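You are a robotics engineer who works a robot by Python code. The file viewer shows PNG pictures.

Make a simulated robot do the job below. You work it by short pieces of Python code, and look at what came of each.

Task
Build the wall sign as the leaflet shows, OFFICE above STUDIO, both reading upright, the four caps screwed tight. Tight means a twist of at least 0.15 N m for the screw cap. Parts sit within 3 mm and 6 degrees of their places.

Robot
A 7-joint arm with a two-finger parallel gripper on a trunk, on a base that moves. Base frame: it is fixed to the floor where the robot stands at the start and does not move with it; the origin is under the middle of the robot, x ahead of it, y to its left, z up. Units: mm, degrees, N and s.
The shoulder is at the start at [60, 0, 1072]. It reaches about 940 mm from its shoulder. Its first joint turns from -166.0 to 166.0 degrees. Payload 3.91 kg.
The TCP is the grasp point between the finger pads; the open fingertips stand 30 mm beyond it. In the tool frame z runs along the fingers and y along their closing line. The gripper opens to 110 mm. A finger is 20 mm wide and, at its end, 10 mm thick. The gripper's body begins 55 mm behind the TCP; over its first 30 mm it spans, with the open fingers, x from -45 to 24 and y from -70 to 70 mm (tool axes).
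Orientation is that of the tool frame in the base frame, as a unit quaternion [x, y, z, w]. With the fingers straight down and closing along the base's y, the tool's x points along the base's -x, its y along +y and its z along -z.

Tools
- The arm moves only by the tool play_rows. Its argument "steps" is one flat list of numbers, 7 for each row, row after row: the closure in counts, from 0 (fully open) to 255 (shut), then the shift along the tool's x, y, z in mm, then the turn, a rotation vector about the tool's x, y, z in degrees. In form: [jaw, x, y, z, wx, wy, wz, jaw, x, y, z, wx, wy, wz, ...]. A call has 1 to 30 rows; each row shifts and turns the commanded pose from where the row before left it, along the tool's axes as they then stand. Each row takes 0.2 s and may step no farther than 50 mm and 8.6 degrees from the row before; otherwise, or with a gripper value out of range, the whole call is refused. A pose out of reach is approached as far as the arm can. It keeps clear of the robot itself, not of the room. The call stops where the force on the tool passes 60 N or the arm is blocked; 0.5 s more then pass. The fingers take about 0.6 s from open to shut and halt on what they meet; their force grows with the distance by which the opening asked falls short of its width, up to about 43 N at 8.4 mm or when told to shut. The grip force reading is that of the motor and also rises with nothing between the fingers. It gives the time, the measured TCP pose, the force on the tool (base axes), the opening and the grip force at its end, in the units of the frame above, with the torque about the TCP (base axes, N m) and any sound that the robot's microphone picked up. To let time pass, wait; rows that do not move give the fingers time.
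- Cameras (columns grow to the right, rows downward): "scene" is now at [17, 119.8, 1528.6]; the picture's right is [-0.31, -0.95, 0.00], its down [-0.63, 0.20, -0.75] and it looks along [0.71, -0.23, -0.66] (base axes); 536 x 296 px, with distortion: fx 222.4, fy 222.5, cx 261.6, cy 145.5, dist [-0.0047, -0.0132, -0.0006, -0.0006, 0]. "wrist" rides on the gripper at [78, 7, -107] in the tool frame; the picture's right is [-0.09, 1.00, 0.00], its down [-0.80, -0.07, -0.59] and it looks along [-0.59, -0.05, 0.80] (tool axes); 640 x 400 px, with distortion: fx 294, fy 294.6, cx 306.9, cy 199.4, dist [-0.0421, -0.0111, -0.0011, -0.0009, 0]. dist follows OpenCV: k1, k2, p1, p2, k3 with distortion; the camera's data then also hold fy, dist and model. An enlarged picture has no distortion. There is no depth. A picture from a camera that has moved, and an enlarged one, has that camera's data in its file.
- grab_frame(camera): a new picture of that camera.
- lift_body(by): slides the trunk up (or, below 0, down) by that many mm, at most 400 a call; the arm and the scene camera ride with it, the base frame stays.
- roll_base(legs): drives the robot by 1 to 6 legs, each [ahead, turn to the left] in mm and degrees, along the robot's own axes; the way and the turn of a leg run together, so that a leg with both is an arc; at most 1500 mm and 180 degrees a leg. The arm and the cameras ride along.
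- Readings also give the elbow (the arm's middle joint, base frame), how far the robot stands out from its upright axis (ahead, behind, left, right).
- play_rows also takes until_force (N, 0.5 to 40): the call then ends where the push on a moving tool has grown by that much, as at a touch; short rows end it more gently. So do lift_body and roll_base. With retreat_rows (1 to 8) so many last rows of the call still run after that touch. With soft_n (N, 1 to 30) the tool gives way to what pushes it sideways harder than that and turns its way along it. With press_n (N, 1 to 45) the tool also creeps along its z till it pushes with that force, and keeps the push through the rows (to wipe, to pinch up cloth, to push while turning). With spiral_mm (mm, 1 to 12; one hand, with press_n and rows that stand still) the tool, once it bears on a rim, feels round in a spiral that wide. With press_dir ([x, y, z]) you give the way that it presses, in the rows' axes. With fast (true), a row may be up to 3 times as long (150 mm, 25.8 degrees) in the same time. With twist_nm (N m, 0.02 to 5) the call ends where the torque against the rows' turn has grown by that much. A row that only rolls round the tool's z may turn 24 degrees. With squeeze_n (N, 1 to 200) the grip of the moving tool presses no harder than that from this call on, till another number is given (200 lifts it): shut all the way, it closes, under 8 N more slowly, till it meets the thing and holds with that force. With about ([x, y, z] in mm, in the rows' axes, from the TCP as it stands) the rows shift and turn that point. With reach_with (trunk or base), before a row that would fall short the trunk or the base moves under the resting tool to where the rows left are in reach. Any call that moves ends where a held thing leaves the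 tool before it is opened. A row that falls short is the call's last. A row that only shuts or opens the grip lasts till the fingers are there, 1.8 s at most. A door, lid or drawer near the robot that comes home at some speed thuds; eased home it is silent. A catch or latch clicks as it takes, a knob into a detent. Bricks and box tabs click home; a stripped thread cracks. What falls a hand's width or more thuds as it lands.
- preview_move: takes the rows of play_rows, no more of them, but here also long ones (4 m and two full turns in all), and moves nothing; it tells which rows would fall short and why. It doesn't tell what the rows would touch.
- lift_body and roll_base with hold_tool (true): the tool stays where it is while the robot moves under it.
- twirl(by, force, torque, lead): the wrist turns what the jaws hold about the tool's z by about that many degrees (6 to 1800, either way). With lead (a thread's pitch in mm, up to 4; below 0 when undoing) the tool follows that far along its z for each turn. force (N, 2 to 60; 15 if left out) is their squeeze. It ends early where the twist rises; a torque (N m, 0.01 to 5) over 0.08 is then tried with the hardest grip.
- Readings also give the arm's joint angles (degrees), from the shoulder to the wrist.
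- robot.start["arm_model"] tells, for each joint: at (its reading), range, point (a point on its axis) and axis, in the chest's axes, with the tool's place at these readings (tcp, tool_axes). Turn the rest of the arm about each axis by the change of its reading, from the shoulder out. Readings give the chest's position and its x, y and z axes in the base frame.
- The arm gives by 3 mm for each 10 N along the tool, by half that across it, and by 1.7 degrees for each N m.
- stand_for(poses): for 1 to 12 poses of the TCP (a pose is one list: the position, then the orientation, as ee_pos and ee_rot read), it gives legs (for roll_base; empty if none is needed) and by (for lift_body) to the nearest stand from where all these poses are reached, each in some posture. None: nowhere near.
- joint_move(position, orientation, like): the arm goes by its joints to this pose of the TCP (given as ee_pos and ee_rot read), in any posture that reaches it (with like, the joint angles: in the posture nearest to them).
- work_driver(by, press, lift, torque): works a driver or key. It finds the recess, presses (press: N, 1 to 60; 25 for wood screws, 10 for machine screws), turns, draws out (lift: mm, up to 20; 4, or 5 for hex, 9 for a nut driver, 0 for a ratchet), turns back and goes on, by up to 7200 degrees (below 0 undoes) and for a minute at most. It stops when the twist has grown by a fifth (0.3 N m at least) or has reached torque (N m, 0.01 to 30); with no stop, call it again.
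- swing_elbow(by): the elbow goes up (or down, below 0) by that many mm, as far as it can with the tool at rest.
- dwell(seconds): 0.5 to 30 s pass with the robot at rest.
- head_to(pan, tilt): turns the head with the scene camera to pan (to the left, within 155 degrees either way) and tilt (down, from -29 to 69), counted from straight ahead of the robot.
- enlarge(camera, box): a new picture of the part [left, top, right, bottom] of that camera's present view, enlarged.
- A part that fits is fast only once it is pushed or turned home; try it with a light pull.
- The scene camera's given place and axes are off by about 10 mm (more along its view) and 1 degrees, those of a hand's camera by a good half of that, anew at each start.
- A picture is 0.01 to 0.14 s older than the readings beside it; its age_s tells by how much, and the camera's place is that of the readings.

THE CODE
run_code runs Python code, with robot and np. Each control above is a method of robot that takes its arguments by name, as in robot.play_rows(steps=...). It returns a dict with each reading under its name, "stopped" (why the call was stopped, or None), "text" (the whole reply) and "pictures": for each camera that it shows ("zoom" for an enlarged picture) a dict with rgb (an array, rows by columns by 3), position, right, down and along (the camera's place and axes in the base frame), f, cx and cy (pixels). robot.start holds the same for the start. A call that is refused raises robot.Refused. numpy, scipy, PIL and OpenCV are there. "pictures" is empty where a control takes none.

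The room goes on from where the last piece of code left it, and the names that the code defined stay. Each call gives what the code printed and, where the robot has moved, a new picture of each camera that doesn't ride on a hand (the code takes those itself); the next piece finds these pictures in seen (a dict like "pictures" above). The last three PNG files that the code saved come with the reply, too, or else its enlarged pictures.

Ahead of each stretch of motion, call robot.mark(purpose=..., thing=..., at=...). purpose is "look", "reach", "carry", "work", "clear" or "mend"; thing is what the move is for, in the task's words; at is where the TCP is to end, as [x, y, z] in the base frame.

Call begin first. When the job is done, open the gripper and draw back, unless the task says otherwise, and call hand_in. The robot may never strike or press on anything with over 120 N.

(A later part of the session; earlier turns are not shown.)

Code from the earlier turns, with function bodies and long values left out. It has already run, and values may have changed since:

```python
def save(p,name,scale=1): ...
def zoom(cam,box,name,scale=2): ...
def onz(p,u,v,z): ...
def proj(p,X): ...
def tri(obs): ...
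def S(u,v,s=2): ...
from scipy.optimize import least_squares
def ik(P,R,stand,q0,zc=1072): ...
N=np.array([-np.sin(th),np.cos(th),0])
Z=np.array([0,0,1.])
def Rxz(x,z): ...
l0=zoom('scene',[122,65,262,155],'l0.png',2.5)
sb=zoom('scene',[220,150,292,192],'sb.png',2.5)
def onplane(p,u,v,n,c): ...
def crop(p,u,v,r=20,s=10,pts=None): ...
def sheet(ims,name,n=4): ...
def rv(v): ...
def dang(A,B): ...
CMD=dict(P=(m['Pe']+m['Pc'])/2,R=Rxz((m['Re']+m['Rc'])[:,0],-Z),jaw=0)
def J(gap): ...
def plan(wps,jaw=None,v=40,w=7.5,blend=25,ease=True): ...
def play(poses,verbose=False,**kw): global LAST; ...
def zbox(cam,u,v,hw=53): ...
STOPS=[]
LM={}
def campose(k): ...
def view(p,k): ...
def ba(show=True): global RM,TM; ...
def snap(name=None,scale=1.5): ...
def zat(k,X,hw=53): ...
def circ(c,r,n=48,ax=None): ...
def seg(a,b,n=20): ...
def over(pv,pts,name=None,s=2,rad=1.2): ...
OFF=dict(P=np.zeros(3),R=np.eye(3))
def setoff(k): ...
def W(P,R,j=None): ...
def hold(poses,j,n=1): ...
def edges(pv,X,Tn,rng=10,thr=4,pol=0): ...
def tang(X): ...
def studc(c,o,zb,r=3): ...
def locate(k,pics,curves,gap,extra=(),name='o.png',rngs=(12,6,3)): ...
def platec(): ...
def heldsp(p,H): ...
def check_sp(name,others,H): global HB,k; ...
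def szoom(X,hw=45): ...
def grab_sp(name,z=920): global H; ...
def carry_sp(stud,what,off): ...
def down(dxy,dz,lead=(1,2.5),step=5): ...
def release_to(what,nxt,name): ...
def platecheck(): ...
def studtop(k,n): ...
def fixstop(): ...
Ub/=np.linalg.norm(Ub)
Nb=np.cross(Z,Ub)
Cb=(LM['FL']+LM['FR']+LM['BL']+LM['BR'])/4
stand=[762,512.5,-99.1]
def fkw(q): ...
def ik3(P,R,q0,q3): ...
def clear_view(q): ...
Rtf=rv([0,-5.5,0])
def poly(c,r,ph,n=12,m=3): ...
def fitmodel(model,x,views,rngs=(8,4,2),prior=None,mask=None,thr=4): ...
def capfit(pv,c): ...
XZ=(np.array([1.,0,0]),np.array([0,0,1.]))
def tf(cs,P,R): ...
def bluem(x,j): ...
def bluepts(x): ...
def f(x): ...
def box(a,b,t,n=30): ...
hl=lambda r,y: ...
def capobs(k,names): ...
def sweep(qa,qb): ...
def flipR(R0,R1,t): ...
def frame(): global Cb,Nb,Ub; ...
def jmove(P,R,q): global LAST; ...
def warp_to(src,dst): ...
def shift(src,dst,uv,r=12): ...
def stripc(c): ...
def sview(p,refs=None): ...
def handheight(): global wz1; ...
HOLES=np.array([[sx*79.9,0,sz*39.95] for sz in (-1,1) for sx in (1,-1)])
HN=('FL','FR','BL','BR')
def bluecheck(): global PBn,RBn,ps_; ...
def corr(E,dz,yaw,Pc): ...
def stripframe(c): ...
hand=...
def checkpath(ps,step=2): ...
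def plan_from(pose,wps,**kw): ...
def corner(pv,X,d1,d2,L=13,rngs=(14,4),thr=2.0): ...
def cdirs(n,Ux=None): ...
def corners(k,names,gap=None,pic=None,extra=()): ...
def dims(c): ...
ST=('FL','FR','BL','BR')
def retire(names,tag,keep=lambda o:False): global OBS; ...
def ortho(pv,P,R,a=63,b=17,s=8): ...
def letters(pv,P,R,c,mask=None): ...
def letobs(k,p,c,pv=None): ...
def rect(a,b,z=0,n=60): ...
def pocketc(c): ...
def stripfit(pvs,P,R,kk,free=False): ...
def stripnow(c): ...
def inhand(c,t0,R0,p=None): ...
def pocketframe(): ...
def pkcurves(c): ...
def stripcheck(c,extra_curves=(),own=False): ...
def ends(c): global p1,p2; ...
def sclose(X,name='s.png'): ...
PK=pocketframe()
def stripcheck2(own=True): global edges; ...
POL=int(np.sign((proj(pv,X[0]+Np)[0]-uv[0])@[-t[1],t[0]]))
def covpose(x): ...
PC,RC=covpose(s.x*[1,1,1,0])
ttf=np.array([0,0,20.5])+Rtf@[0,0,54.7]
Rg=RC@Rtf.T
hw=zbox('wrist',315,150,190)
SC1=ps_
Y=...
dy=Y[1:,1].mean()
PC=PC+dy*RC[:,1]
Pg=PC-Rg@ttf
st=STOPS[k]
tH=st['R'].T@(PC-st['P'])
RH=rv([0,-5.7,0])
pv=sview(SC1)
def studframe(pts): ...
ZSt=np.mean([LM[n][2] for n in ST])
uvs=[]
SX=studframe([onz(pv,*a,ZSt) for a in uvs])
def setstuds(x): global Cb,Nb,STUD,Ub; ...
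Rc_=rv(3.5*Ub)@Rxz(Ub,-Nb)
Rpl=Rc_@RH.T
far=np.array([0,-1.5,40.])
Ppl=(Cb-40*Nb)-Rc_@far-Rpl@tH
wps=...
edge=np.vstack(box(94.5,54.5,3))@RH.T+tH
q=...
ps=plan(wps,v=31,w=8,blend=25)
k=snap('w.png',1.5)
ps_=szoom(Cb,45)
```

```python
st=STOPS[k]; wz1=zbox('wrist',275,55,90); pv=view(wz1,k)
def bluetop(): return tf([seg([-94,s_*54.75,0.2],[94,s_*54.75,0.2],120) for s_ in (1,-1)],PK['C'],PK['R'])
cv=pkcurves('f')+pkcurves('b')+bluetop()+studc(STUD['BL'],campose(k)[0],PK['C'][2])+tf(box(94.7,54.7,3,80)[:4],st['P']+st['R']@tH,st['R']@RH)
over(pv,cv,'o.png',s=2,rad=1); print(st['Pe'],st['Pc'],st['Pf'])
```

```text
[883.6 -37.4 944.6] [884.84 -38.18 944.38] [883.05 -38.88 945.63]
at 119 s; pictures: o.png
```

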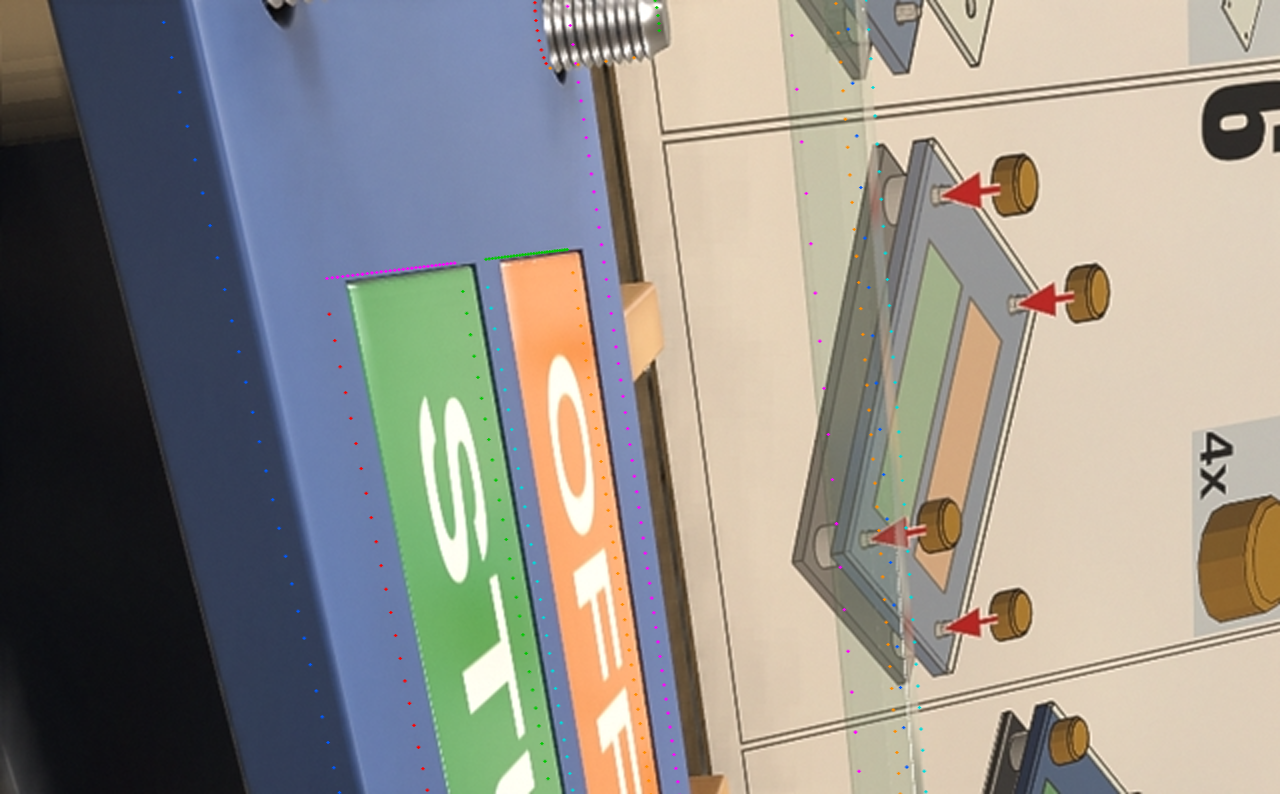

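```python
def withblue(fn,pol):
    global edges
    e0=edges
    def ep(pv,X,Tn,rng=10,thr=4,p_=0):
        q=dict(pv); a=pv['rgb'].astype(float); q['rgb']=np.repeat(np.clip(100+2*(a[...,2:3]-a[...,1:2]),100,255),3,2); return e0(q,X,Tn,rng,thr,pol)
    edges=ep
    try: return fn()
    finally: edges=e0
def lowloc(dz0=-1.2):
    st=STOPS[k]; st['P']=st['P0']+[0,0,dz0]; pics=[zbox('wrist',275,55,90),zbox('wrist',285,150,90)]; cs=[]
    for c in 'fb': X=pkcurves(c); cs+=[X[0],X[1][::-1],X[3]]
    withblue(lambda:locate(k,pics,cs,4,name=None,rngs=(8,4,2)),POL); setoff(k)
    sheet([over(view(p,k),cs+tf(box(94.7,54.7,3,80)[1:3],st['P']+st['R']@tH,st['R']@RH),s=1,rad=.7) for p in pics],'o.png',2)
tH[1]=-0.35
def covercheck():
    global ps_,PBn,RBn
    st=STOPS[k]; ps_=szoom(Cb,45); pv=sview(ps_); P0=st['P']+st['R']@tH; R0=st['R']@RH
    def pose(x): return P0+[x[0],x[1],0],rv([0,0,x[2]])@R0
    a,b=94.7,54.7
    def model(x,j):
        cs=[seg([-a+3,1.5,b],[a-3,1.5,b],50),seg([a,1.5,-15],[a,1.5,b-3],24),seg([-a,-1.,45],[-a,-1.,b-2],8)]
        return tf(cs,*pose(x))
    x,med,n=fitmodel(model,[0,0,0],[pv],(4,3,2),thr=2.5); print(x,med,n)
    PBn,RBn=pose(x); cv=tf([circ(h+[0,y_,0],3.7,14,XZ) for h in HOLES for y_ in (1.5,-1.5)],PBn,RBn)
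    sheet([crop(ps_,*proj(pv,PBn+RBn@h)[0],r=32,s=5,pts=proj(pv,np.vstack(cv+model(x,0))) if f else None) for f in (0,1) for h in HOLES],'s.png',4)
    E=np.array([PBn+RBn@(h-[0,1.5,0])-STUD[n] for h,n in zip(HOLES,HN)]); print('hole bottoms minus stud tops (U,N,z)\n',E@np.stack([Ub,Nb,Z],1),dang(RBn,Rc_)); return E
lowloc(); E=covercheck()
```

```text
n 323 med 0.25 vs meas [ 0.33  0.3  -1.25 -0.03  0.03 -0.06] P [884.55 -37.49 943.24]
OFF [-0.04  0.21 -1.39] [ 0.06 -0.06  0.17]
scene shift [ 0.21 -0.21] 4
[ 0.29  0.16 -0.18] 0.11 82
hole bottoms minus stud tops (U,N,z)
 [[ 0.06  1.08 20.35]
 [ 0.26  1.01 19.69]
 [ 0.11  1.35 15.14]
 [ 0.31  1.28 14.47]] [ 0.18 -0.29  0.03]
at 119 s; pictures: o.png, s.png
```

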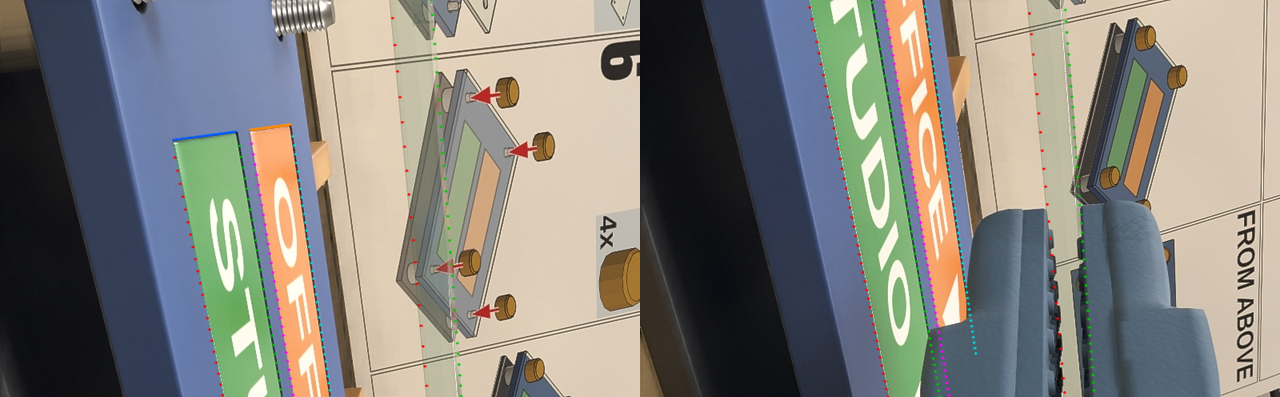

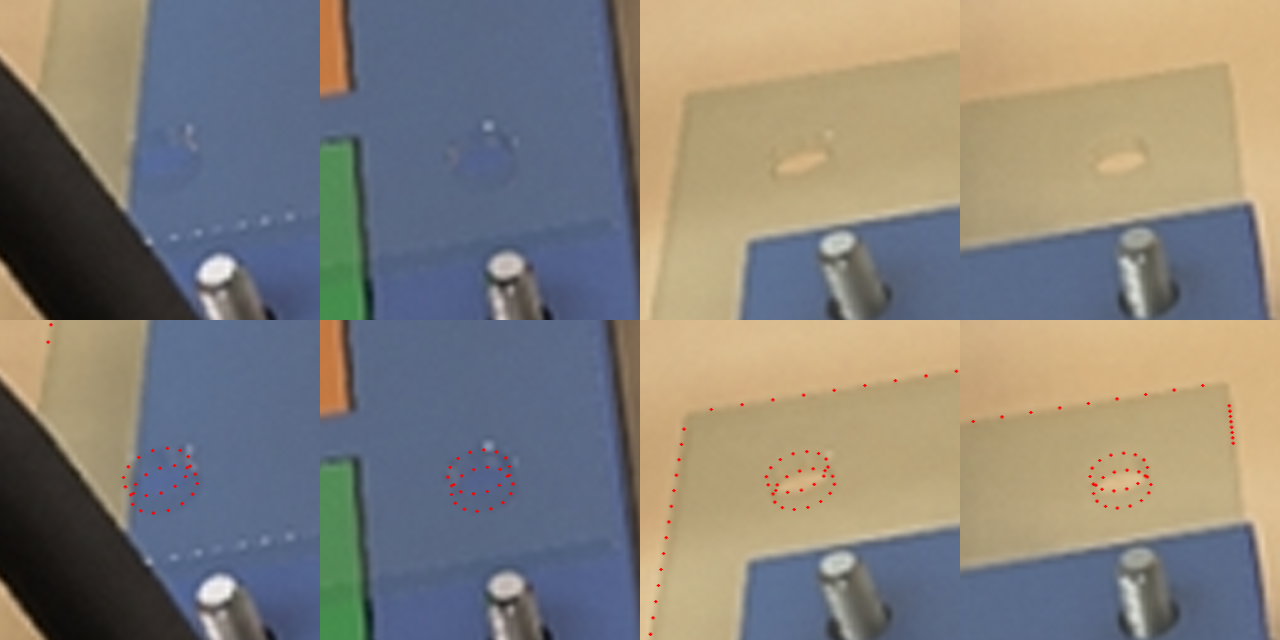

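```python
r=play(plan([(CMD['P']-0.9*Nb-[0,0,13.2],None)],v=14))
k=snap(); lowloc(CMD['P'][2]+OFF['P'][2]-STOPS[k]['P0'][2]); E=covercheck()
```

```text
t 120.0 pos [885.2, -40.1, 930.8] err [ 0.83 -1.52 -0.63] [ 0.14 -0.09  0.1 ] F [-0.7, 1.1, -1.3] T [0.06, -0.03, -0.04] gap 3.4 26.8 q [-59.7, 51.9, -22.6, 134.0, -138.6, 77.0, -73.8] chest [760.6, 511.3, 1073.0] stop None
  | joints allow a turn about the tool's z of: [300.0, -170.0]
n 267 med 0.06 vs meas [-0.97  0.24 -0.07 -0.02  0.03 -0.01] P [884.79 -39.29 930.35]
OFF [ 0.42 -0.71 -1.08] [ 0.07 -0.07  0.1 ]
scene shift [ 0.23 -0.22] 4
[ 0.41  0.48 -0.18] 0.06 81
hole bottoms minus stud tops (U,N,z)
 [[ 0.72 -0.38  7.48]
 [ 0.93 -0.24  6.78]
 [ 0.68 -0.1   2.25]
 [ 0.88  0.03  1.56]] [ 0.18 -0.3  -0.05]
at 120 s; pictures: scene, o.png, s.png
```

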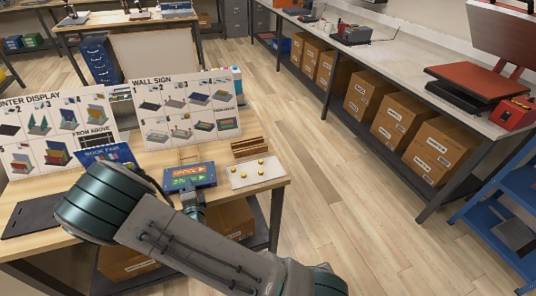

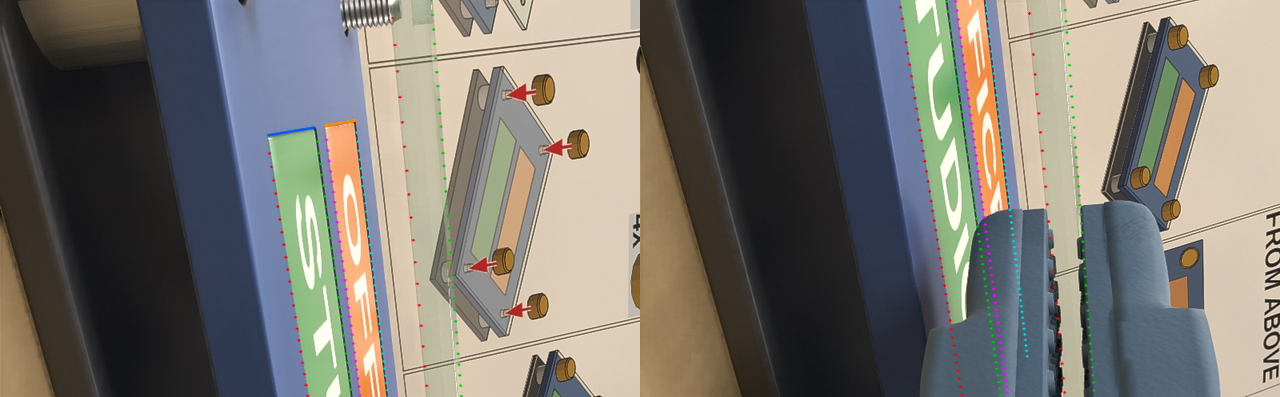

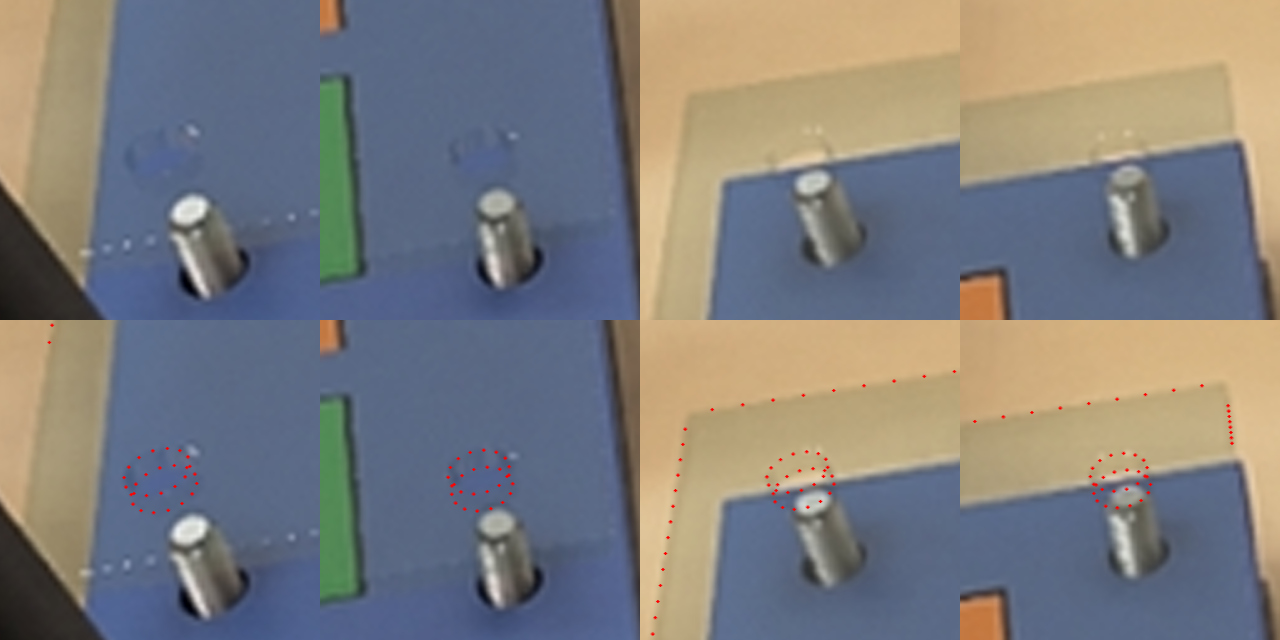

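```python
d=-0.85*Ub+0.2*Nb
r=play([(CMD['P']+d-[0,0,z_],CMD['R'],255) for z_ in (0.7,2.8,5.4)],until_force=2.5); fixstop()
k=snap(); lowloc(CMD['P'][2]+OFF['P'][2]-STOPS[k]['P0'][2]); E=covercheck()
```

```text
t 121.2 pos [885.6, -37.9, 927.7] err [2.01 0.28 1.67] [ 0.14 -0.09  0.1 ] F [-0.4, 0.5, -1.1] T [0.06, -0.04, 0.02] gap 3.4 26.7 q [-59.6, 52.3, -22.5, 134.1, -138.6, 77.3, -73.5] chest [760.6, 511.4, 1073.0] stop stopped in row 3: the force on the tool changed by as much as was asked; the commanded pose now lies on the row's line, as far along as the tool got
  | joints allow a turn about the tool's z of: [290.0, -180.0]
  | stopped in row 3: the force on the tool changed by as much as was asked; the commanded pose now lies on the row's line, as far along as the tool got
n 265 med 0.25 vs meas [-0.7   0.06 -0.27  0.03  0.01  0.01] P [884.05 -38.47 927.32]
OFF [ 0.46 -0.29 -1.46] [ 0.08 -0.09  0.15]
scene shift [ 0.05 -0.15] 4
[ 0.46  0.47 -0.16] 0.01 80
hole bottoms minus stud tops (U,N,z)
 [[-0.13  0.35  4.45]
 [ 0.07  0.29  3.73]
 [-0.07  0.63 -0.8 ]
 [ 0.13  0.56 -1.53]] [ 0.2  -0.32  0.02]
at 121 s; pictures: scene, o.png, s.png
```

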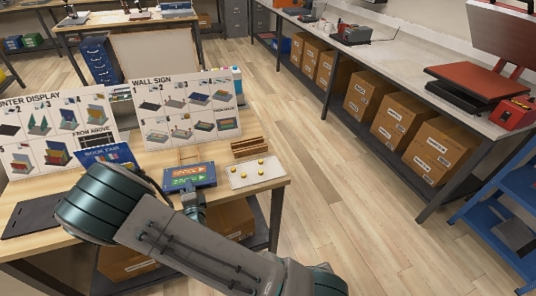

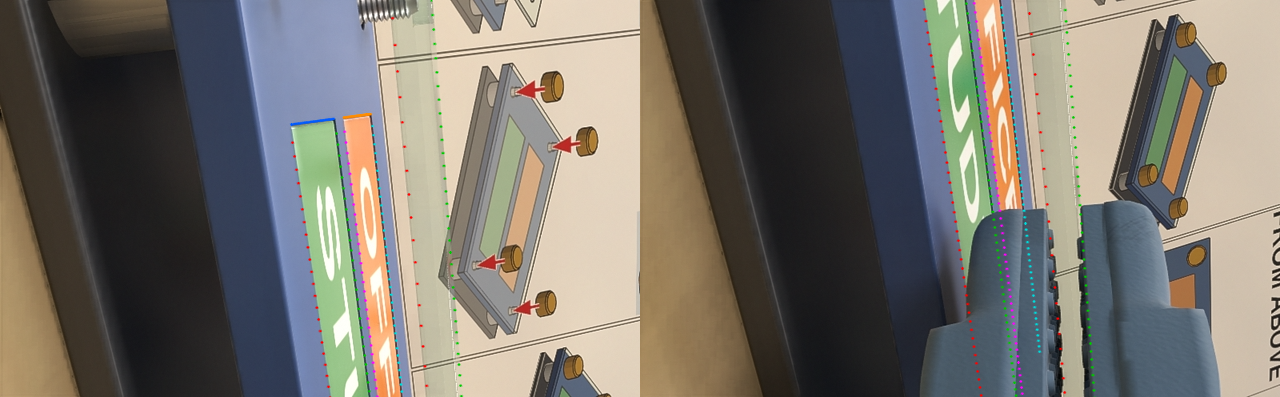

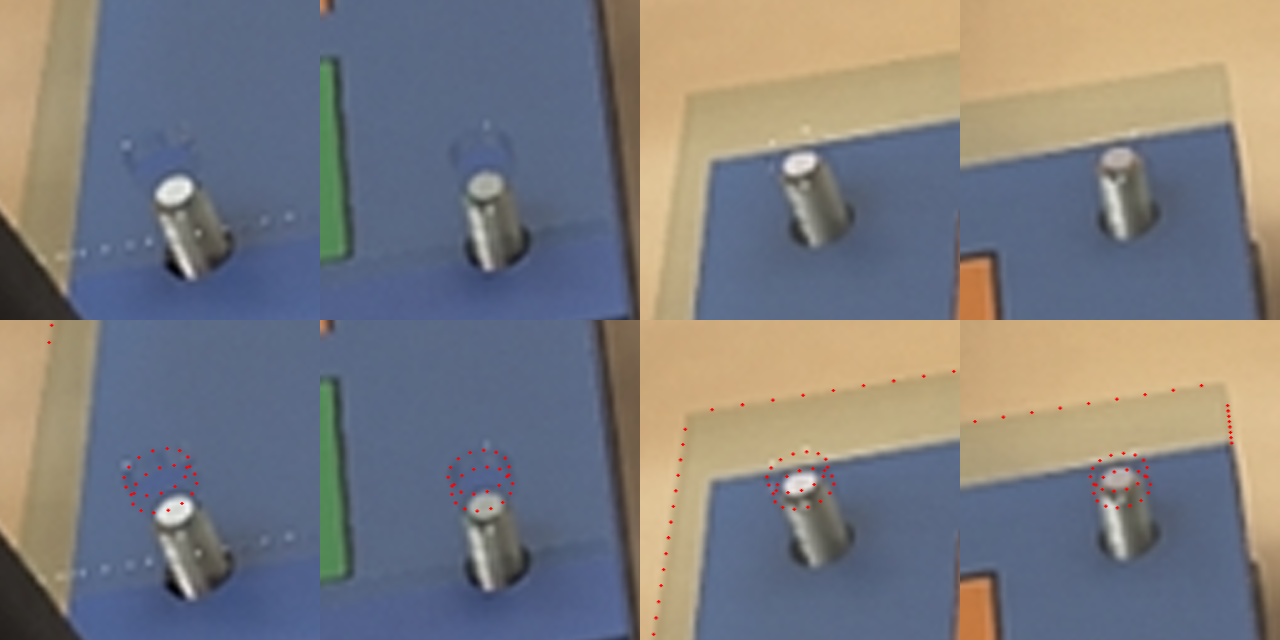

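```python
d=-0.45*Nb
r=play([(CMD['P']+d-[0,0,z_],CMD['R'],255) for z_ in (0.4,2.4,4.4)],until_force=4); fixstop()
k=snap(); lowloc(CMD['P'][2]+OFF['P'][2]-STOPS[k]['P0'][2]); E=covercheck()
```

```text
t 122.3 pos [885.2, -38.4, 926.1] err [1.72 0.22 1.72] [ 0.14 -0.09  0.1 ] F [0.8, -0.2, -1.2] T [0.06, 0.0, -0.02] gap 3.4 26.6 q [-59.5, 52.9, -22.3, 133.8, -138.5, 77.6, -73.2] chest [760.5, 511.5, 1073.0] stop None
  | joints allow a turn about the tool's z of: [290.0, -180.0]
n 259 med 0.23 vs meas [-0.35  0.07 -0.66  0.02  0.01 -0.02] P [884.49 -38.12 924.73]
OFF [1.01 0.5  0.35] [ 0.06 -0.07  0.12]
scene shift [ 0.38 -0.23] 4
[ 0.26 -0.04 -0.21] 0.01 81
hole bottoms minus stud tops (U,N,z)
 [[ 0.17  0.14  1.86]
 [ 0.37  0.31  1.16]
 [ 0.1   0.41 -3.36]
 [ 0.31  0.58 -4.06]] [ 0.18 -0.31 -0.06]
at 122 s; pictures: scene, o.png, s.png
```

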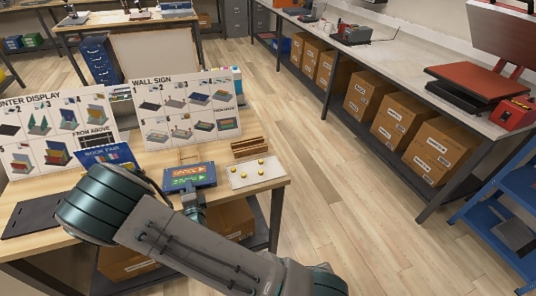

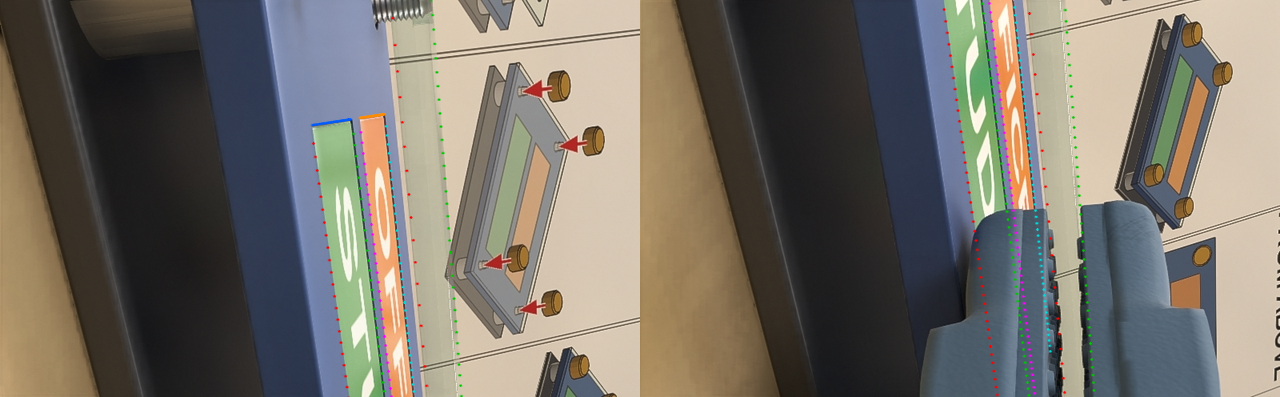

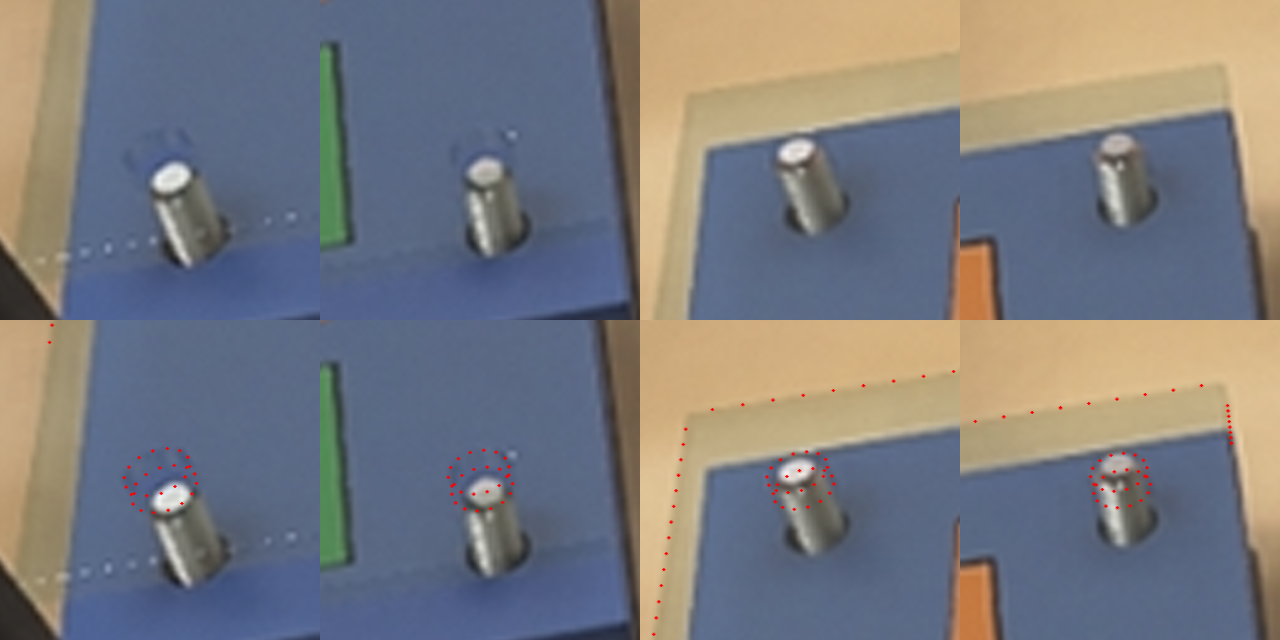

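```python
robot.mark(purpose='clear',thing='clear pane',at=list(np.round(CMD['P']+26*N)))
r=play(hold([],J(7.6)))
k=snap(); pA=szoom(Cb,45); wA=zbox('wrist',285,55,90)
P=CMD['P']; r=play([(P+t*N,CMD['R'],CMD['jaw']) for t in (3,8,14,20,26)],until_force=5)
k=snap(); ps_=szoom(Cb,45); save(ps_,'s.png',2.5); sheet([wA['rgb'],zbox('wrist',285,55,90)['rgb']],'w.png',2)
```

```text
t 123.2 pos [883.3, -38.8, 925.7] err [-0.18 -0.18  1.32] [-0.34  0.02  0.18] F [0.4, 0.5, 3.0] T [-0.06, 0.01, 0.02] gap 8.0 0.1 q [-59.6, 53.0, -22.4, 133.7, -138.4, 77.8, -73.2] chest [760.4, 511.8, 1072.8] stop None
  | mean force: [0.32, 0.43, 6.67]
  | joints allow a turn about the tool's z of: [290.0, -180.0]
t 124.4 pos [884.7, -34.1, 925.2] err [ -2.43 -21.23   0.82] [-0.66  0.05  0.02] F [0.2, 2.4, 4.0] T [-0.07, 0.01, 0.0] gap 8.0 0.1 q [-59.8, 53.2, -22.3, 134.2, -138.1, 78.6, -72.9] chest [760.5, 512.1, 1073.0] stop stopped in row 3: the force on the tool changed by as much as was asked; the commanded pose now lies on the row's line, as far along as the tool got
  | joints allow a turn about the tool's z of: [290.0, -180.0]
  | stopped in row 3: the force on the tool changed by as much as was asked; the commanded pose now lies on the row's line, as far along as the tool got
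at 124 s; pictures: scene, s.png, w.png
```

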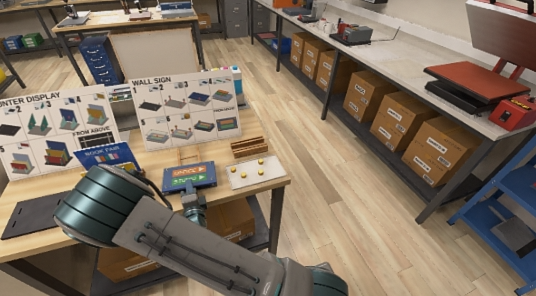

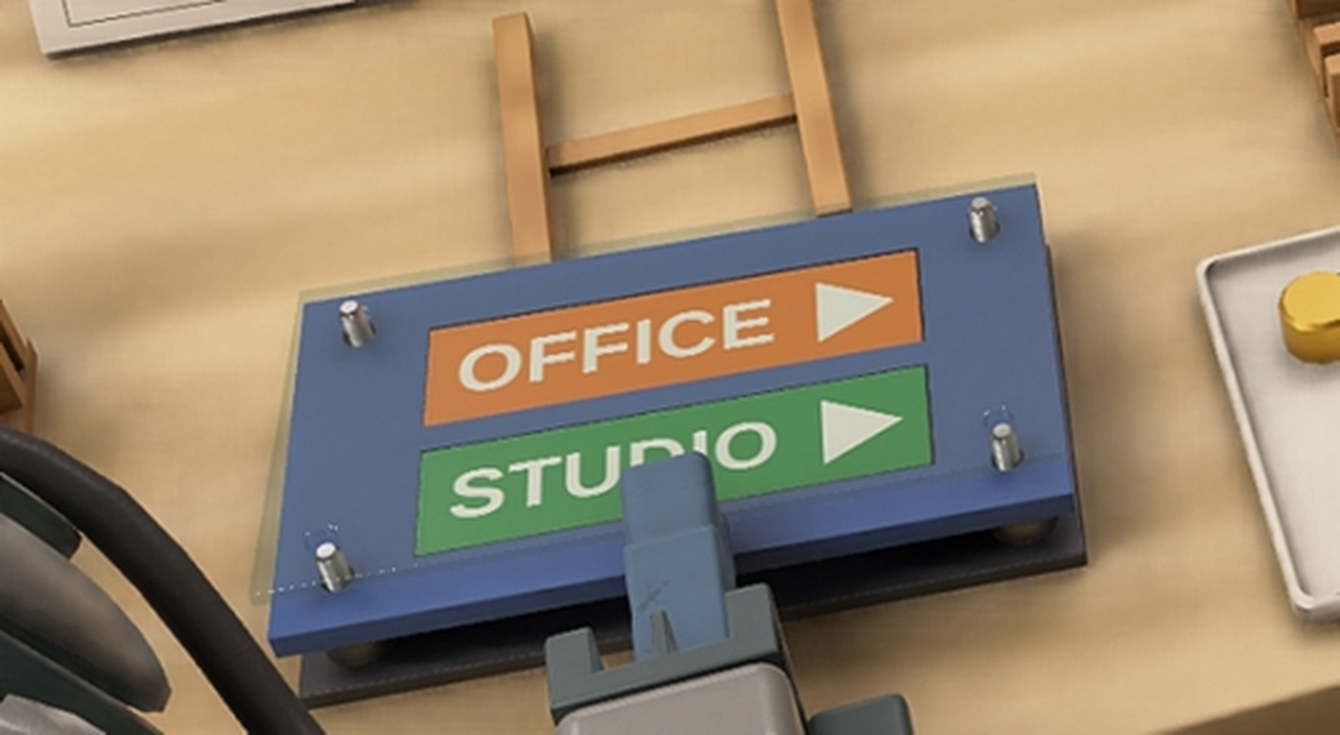

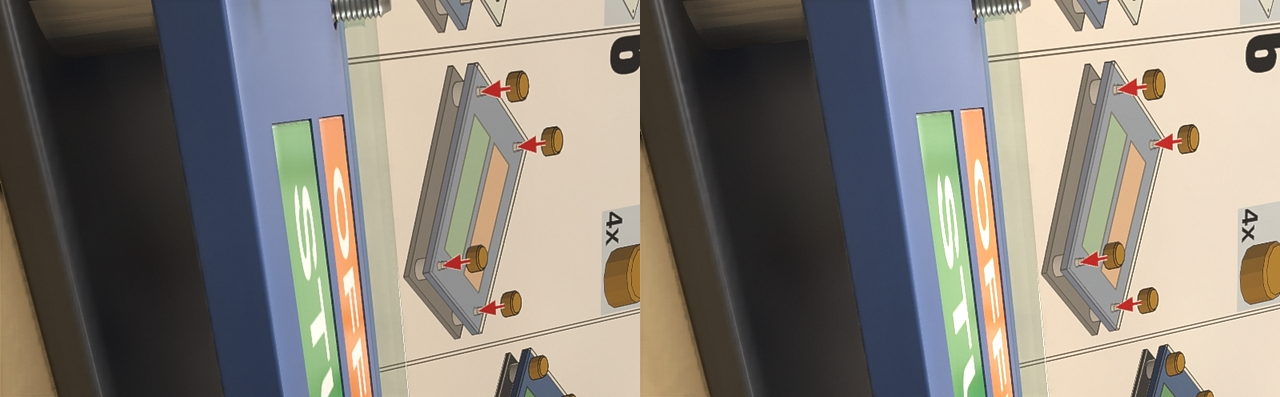

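```python
CMD['P']=P+4.7*N; P=CMD['P']+[0,0,2.0]
r=play([(P+t*N,CMD['R'],CMD['jaw']) for t in (0,3,8,14,20)],until_force=7)
k=snap(); ps_=szoom(Cb,45); save(ps_,'s.png',2.5); save(zbox('wrist',285,100,160),'w.png',1.5)
```

```text
t 125.9 pos [887.6, -16.6, 927.0] err [ 0.66 -2.44  0.62] [-0.18 -0.07  0.1 ] F [-0.3, -0.1, 0.1] T [-0.04, -0.03, 0.01] gap 8.5 0.1 q [-61.3, 52.3, -21.3, 137.0, -136.5, 79.8, -72.2] chest [760.5, 511.6, 1073.0] stop None
  | joints allow a turn about the tool's z of: [290.0, -180.0]
at 126 s; pictures: scene, s.png, w.png
```

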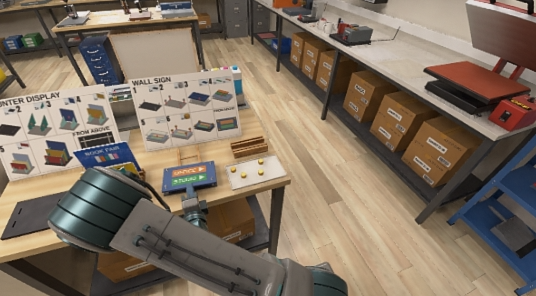

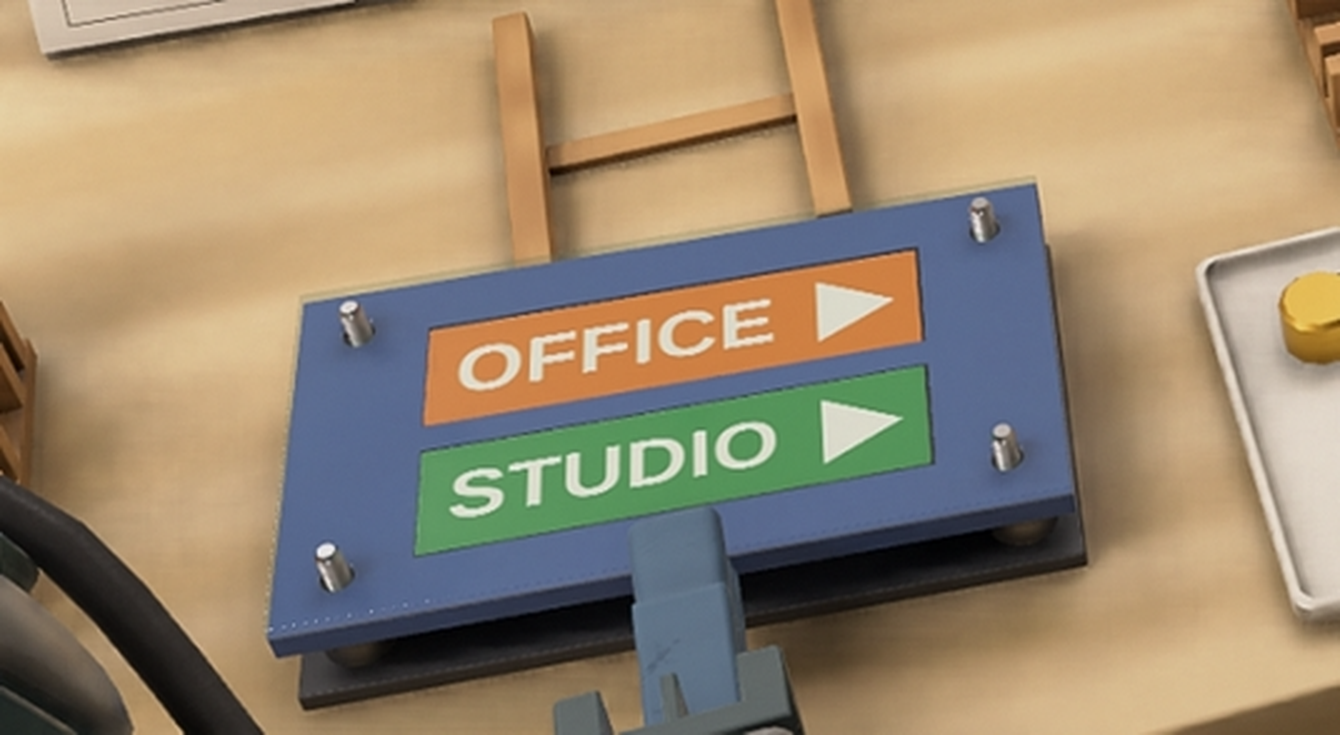

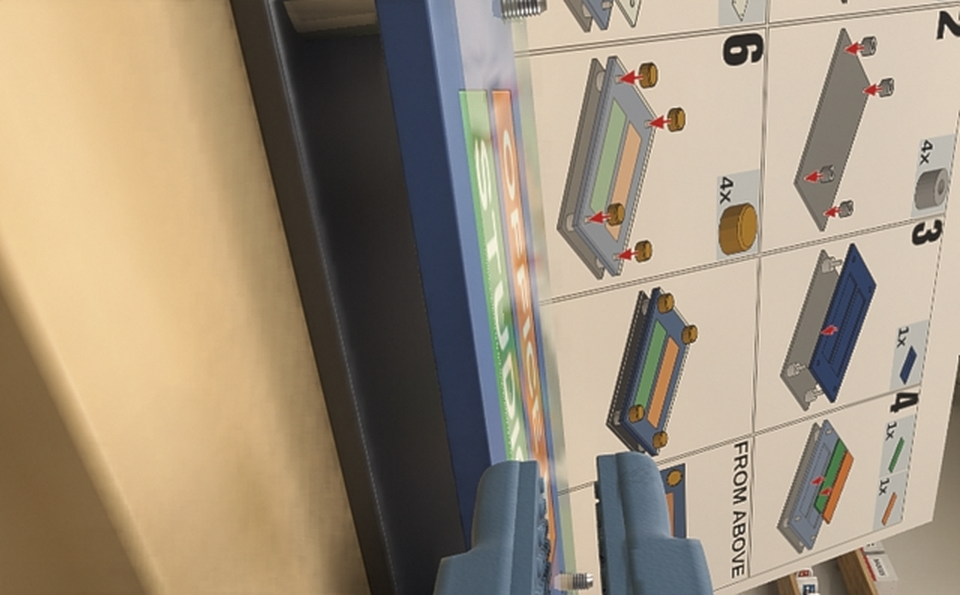

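```python
SC2=ps_
CAPY=dict(cA=89.6,cB=81.5,cC=96.7,cD=84.6)
def capR(n): a=np.radians(CAPY[n]+90); return Rxz([np.cos(a),np.sin(a),0],-Z)
P=CMD['P']; R0=CMD['R']; OFF.update(P=np.array([0,-1.5,0.]),R=np.eye(3)); c=LM['cD']; Rk=capR('cD')
ps=plan([(P+4*N+[0,0,78],R0),([815,-50,1035],flipR(R0,Rk,.5)),W([c[0]+3,c[1],975],Rk),W([c[0],c[1],938],Rk)],jaw=J(30),v=36,w=8.4,blend=22); print(len(ps))
X=np.array([hand@R_.T+P_ for P_,R_,_ in ps]); m=(np.abs((X-Cb)@Ub)<100)&(np.abs((X-Cb)@Nb)<60); print('lowest over sign',X[m][:,2].min()); assert X[m][:,2].min()>940
robot.mark(purpose='reach',thing='first cap',at=[round(c[0]),round(c[1]),918])
r=play(ps); k=snap('w.png',1.2); capobs(k,['cA','cB','cC','cD']); ba(False); setoff(k); print(STOPS[k]['P'],LM['cD'])
zr=zoom('scene',[65,135,175,230],'s.png',2.5)
```

```text
27
lowest over sign 971.9550369633753
t 131.9 pos [711.1, -77.0, 938.6] err [ 0.97 -1.21  0.6 ] [ 0.11 -0.12  0.24] F [0.6, 0.3, 0.2] T [0.04, -0.01, -0.02] gap 30.7 0.0 q [-7.8, 35.9, -4.2, 97.9, 3.6, 46.5, -92.1] chest [760.8, 511.5, 1073.5] stop None
  | joints allow a turn about the tool's z of: [310.0, -130.0]
cC [ 9.56 -8.17] [ 0.46 -0.49] 0.02
cD [9.56 9.82] [ 0.56 -0.54] 0.01
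rms 0.41 finger 0.64 TM [  76.13    3.82 -100.51] rot [0.41 0.32 0.27] k% [ 0.01 -0.14 -0.05] scene [ 5.99 12.25 17.01  0.82 -0.01 -0.34  0.38]
outliers []
OFF [ 0.63 -1.35  0.69] [ 0.14 -0.1   0.17]
[710.76 -77.15 938.69] [710.19 -77.34 896.76]
at 132 s; pictures: scene, w.png, s.png
```

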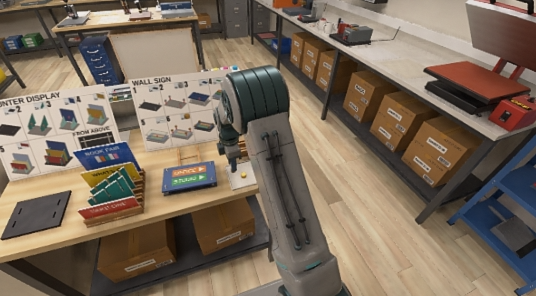

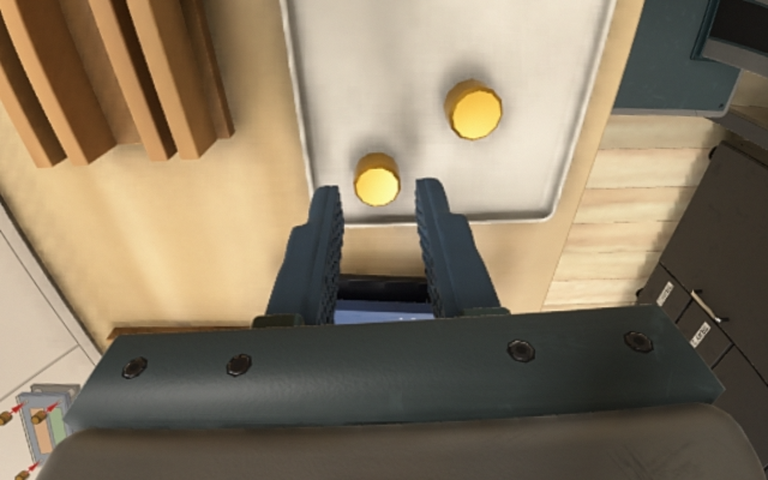

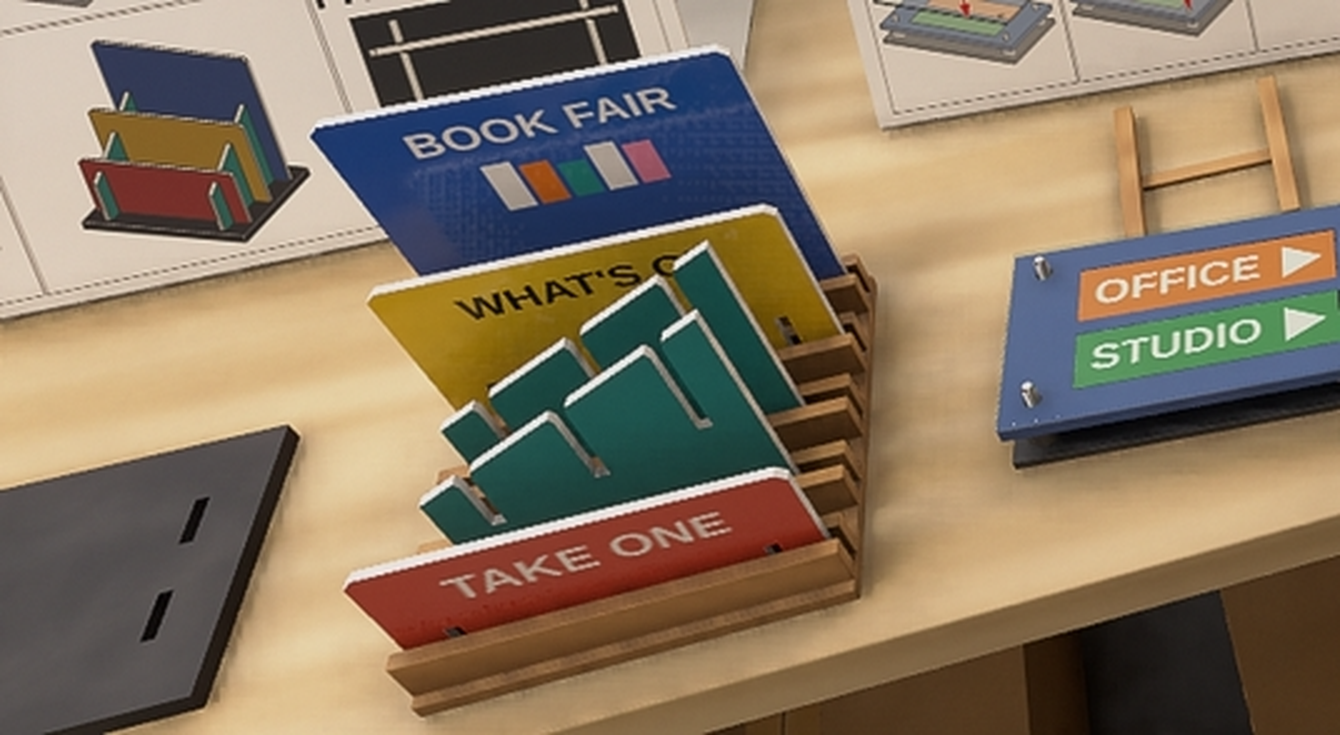

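```python
print([(i,s_['P'].round(0).tolist()) for i,s_ in enumerate(STOPS) if s_['P'][0]>930])
kB=[i for i,s_ in enumerate(STOPS) if s_['P'][0]>930][0]; kF=[i for i,s_ in enumerate(STOPS) if s_['P'][0]>950][0]
vr=view(zr,'s')
print('yellow',tri([(vr,*S(779,213,2.5)),(view(STOPS[kB]['pic'],kB),*S(896,338,1.5))]),'green',tri([(vr,*S(697,316,2.5)),(view(STOPS[kF]['pic'],kF),*S(957,463,1.5))]))
a=onz(vr,*S(857,597,2.5),879); b=onz(vr,*S(877,290,2.5),879); print('rack edge',a,b)
bb=onz(vr,*S(843,274,2.5),916); print('blue base',bb,'top',onplane(vr,*S(730,55,2.5),N,N@bb))
p,uv=zat(k,LM['cD']-[0,0,6],53); c=LM['cD']
over(view(p,k),poly(c,9.5,9.7)+poly(c-[0,0,1.5],11,9.7)+poly(c-[0,0,15],11,9.7),'o.png',s=1.5,rad=1);
```

```text
[(8, [938.0, -165.0, 960.0]), (9, [938.0, -168.0, 956.0]), (10, [939.0, -167.0, 958.0]), (11, [939.0, -168.0, 922.0]), (13, [958.0, -90.0, 961.0]), (14, [957.0, -89.0, 956.0]), (15, [958.0, -88.0, 921.0])]
yellow (array([1030.25, -171.77,  992.69]), [0.4, 0.4]) green (array([1057.73, -108.82, 1012.39]), [5.3, 5.3])
rack edge [1048.41  -42.73  879.  ] [1020.05 -226.47  879.  ]
blue base [1026.08 -205.31  916.  ] top [1024.23 -205.05 1058.82]
at 132 s; pictures: o.png
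```

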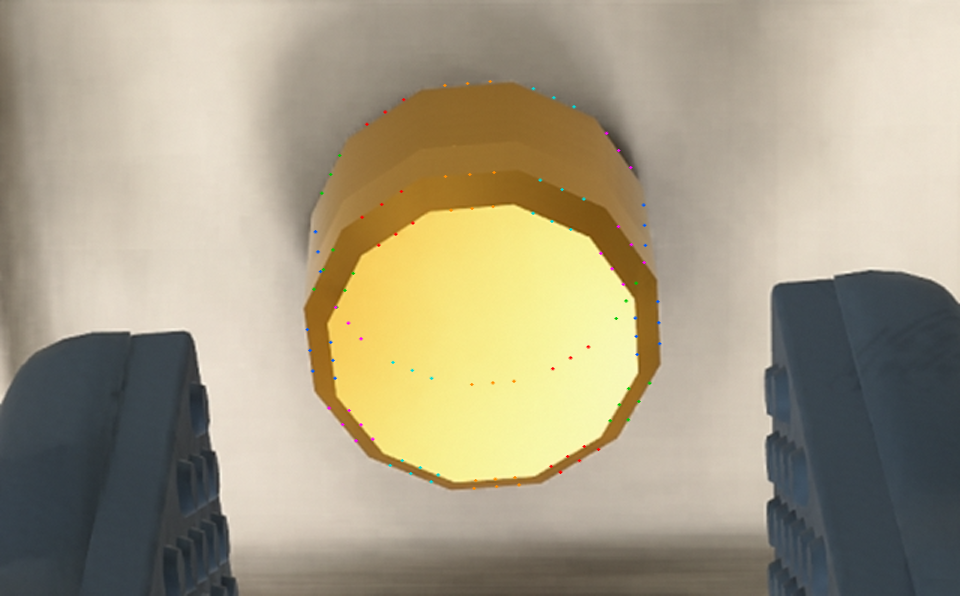

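```python
def heldcap(t0,ph0=15):
    p=zbox('wrist',*proj(view(STOPS[k]['pic'],None),t0+[0,0,6])[0],53); pv=view(p,None)
    def model(x,j):
        def front(cs): return [c for c in cs if c[1][0]>3]
        cs=poly([0,0,0],9.5,x[3])+front(poly([0,0,1.5],11,x[3]))+[c for c in poly([0,0,1.5],11,x[3]) if c[1][0]<-3]+front(poly([0,0,15],11,x[3]))
        return tf(cs,x[:3],rv([0,x[4],0]))
    best=min((fitmodel(model,[t0[0]+dx,0,t0[2],ph0,0],[pv],(5,3,2),prior=lambda y:np.r_[(y[2]-t0[2])/.3,y[4]/.2]) for dx in (-1.5,-1,-.5,0,.5,1,1.5)),key=lambda a:a[1]-a[2]*0.01)
    x=best[0]; print('cap in hand',x,best[1:]); over(pv,model(x,0),'h.png',s=1,rad=.8); return x
def grabcap(n):
    global HC
    c=LM[n]; r=play(hold(plan([W([c[0],c[1],916.6],capR(n))],v=18),255),squeeze_n=22); assert 19<r['finger_gap']<23
    HC=heldcap(np.array([0,0,19.8]))
grabcap('cD')
OFF.update(P=np.array([0.3,-1.3,0.3]),R=np.eye(3))
Rk=capR('cD'); tg=STUD['BR']+[0,0,27]-Rk@(HC[:3]+[0,0,15]); P=CMD['P']
robot.mark(purpose='carry',thing='first cap onto the back right stud',at=list(np.round(tg-[0,0,29])))
r=play(plan([([P[0],P[1],975],Rk),W(tg+[0,0,3],Rk)],v=30,blend=25)); k=snap('w.png',2)
```

```text
t 133.8 pos [710.7, -77.0, 916.1] err [ 1.14 -1.01  0.19] [ 0.03 -0.09  0.41] F [0.1, 0.6, 0.8] T [-0.02, -0.01, -0.01] gap 20.6 19.0 q [-7.5, 38.0, -3.9, 98.6, 3.5, 43.4, -92.1] chest [760.9, 511.6, 1073.5] stop None
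  | joints allow a turn about the tool's z of: [310.0, -130.0]
cap in hand [-1.   -0.08 19.01 15.21 -0.52] (0.21, 77)
t 135.7 pos [784.5, -129.4, 984.1] err [ 2.5  -0.53  1.21] [-0.11  0.01  0.24] F [-0.1, -0.1, -0.2] T [0.02, -0.03, -0.01] gap 20.6 19.3 q [-14.0, 39.0, -2.7, 83.5, 2.0, 57.4, -83.1] chest [761.0, 511.6, 1073.5] stop None
  | joints allow a turn about the tool's z of: [290.0, -130.0]
at 136 s; pictures: scene, h.png, w.png
```

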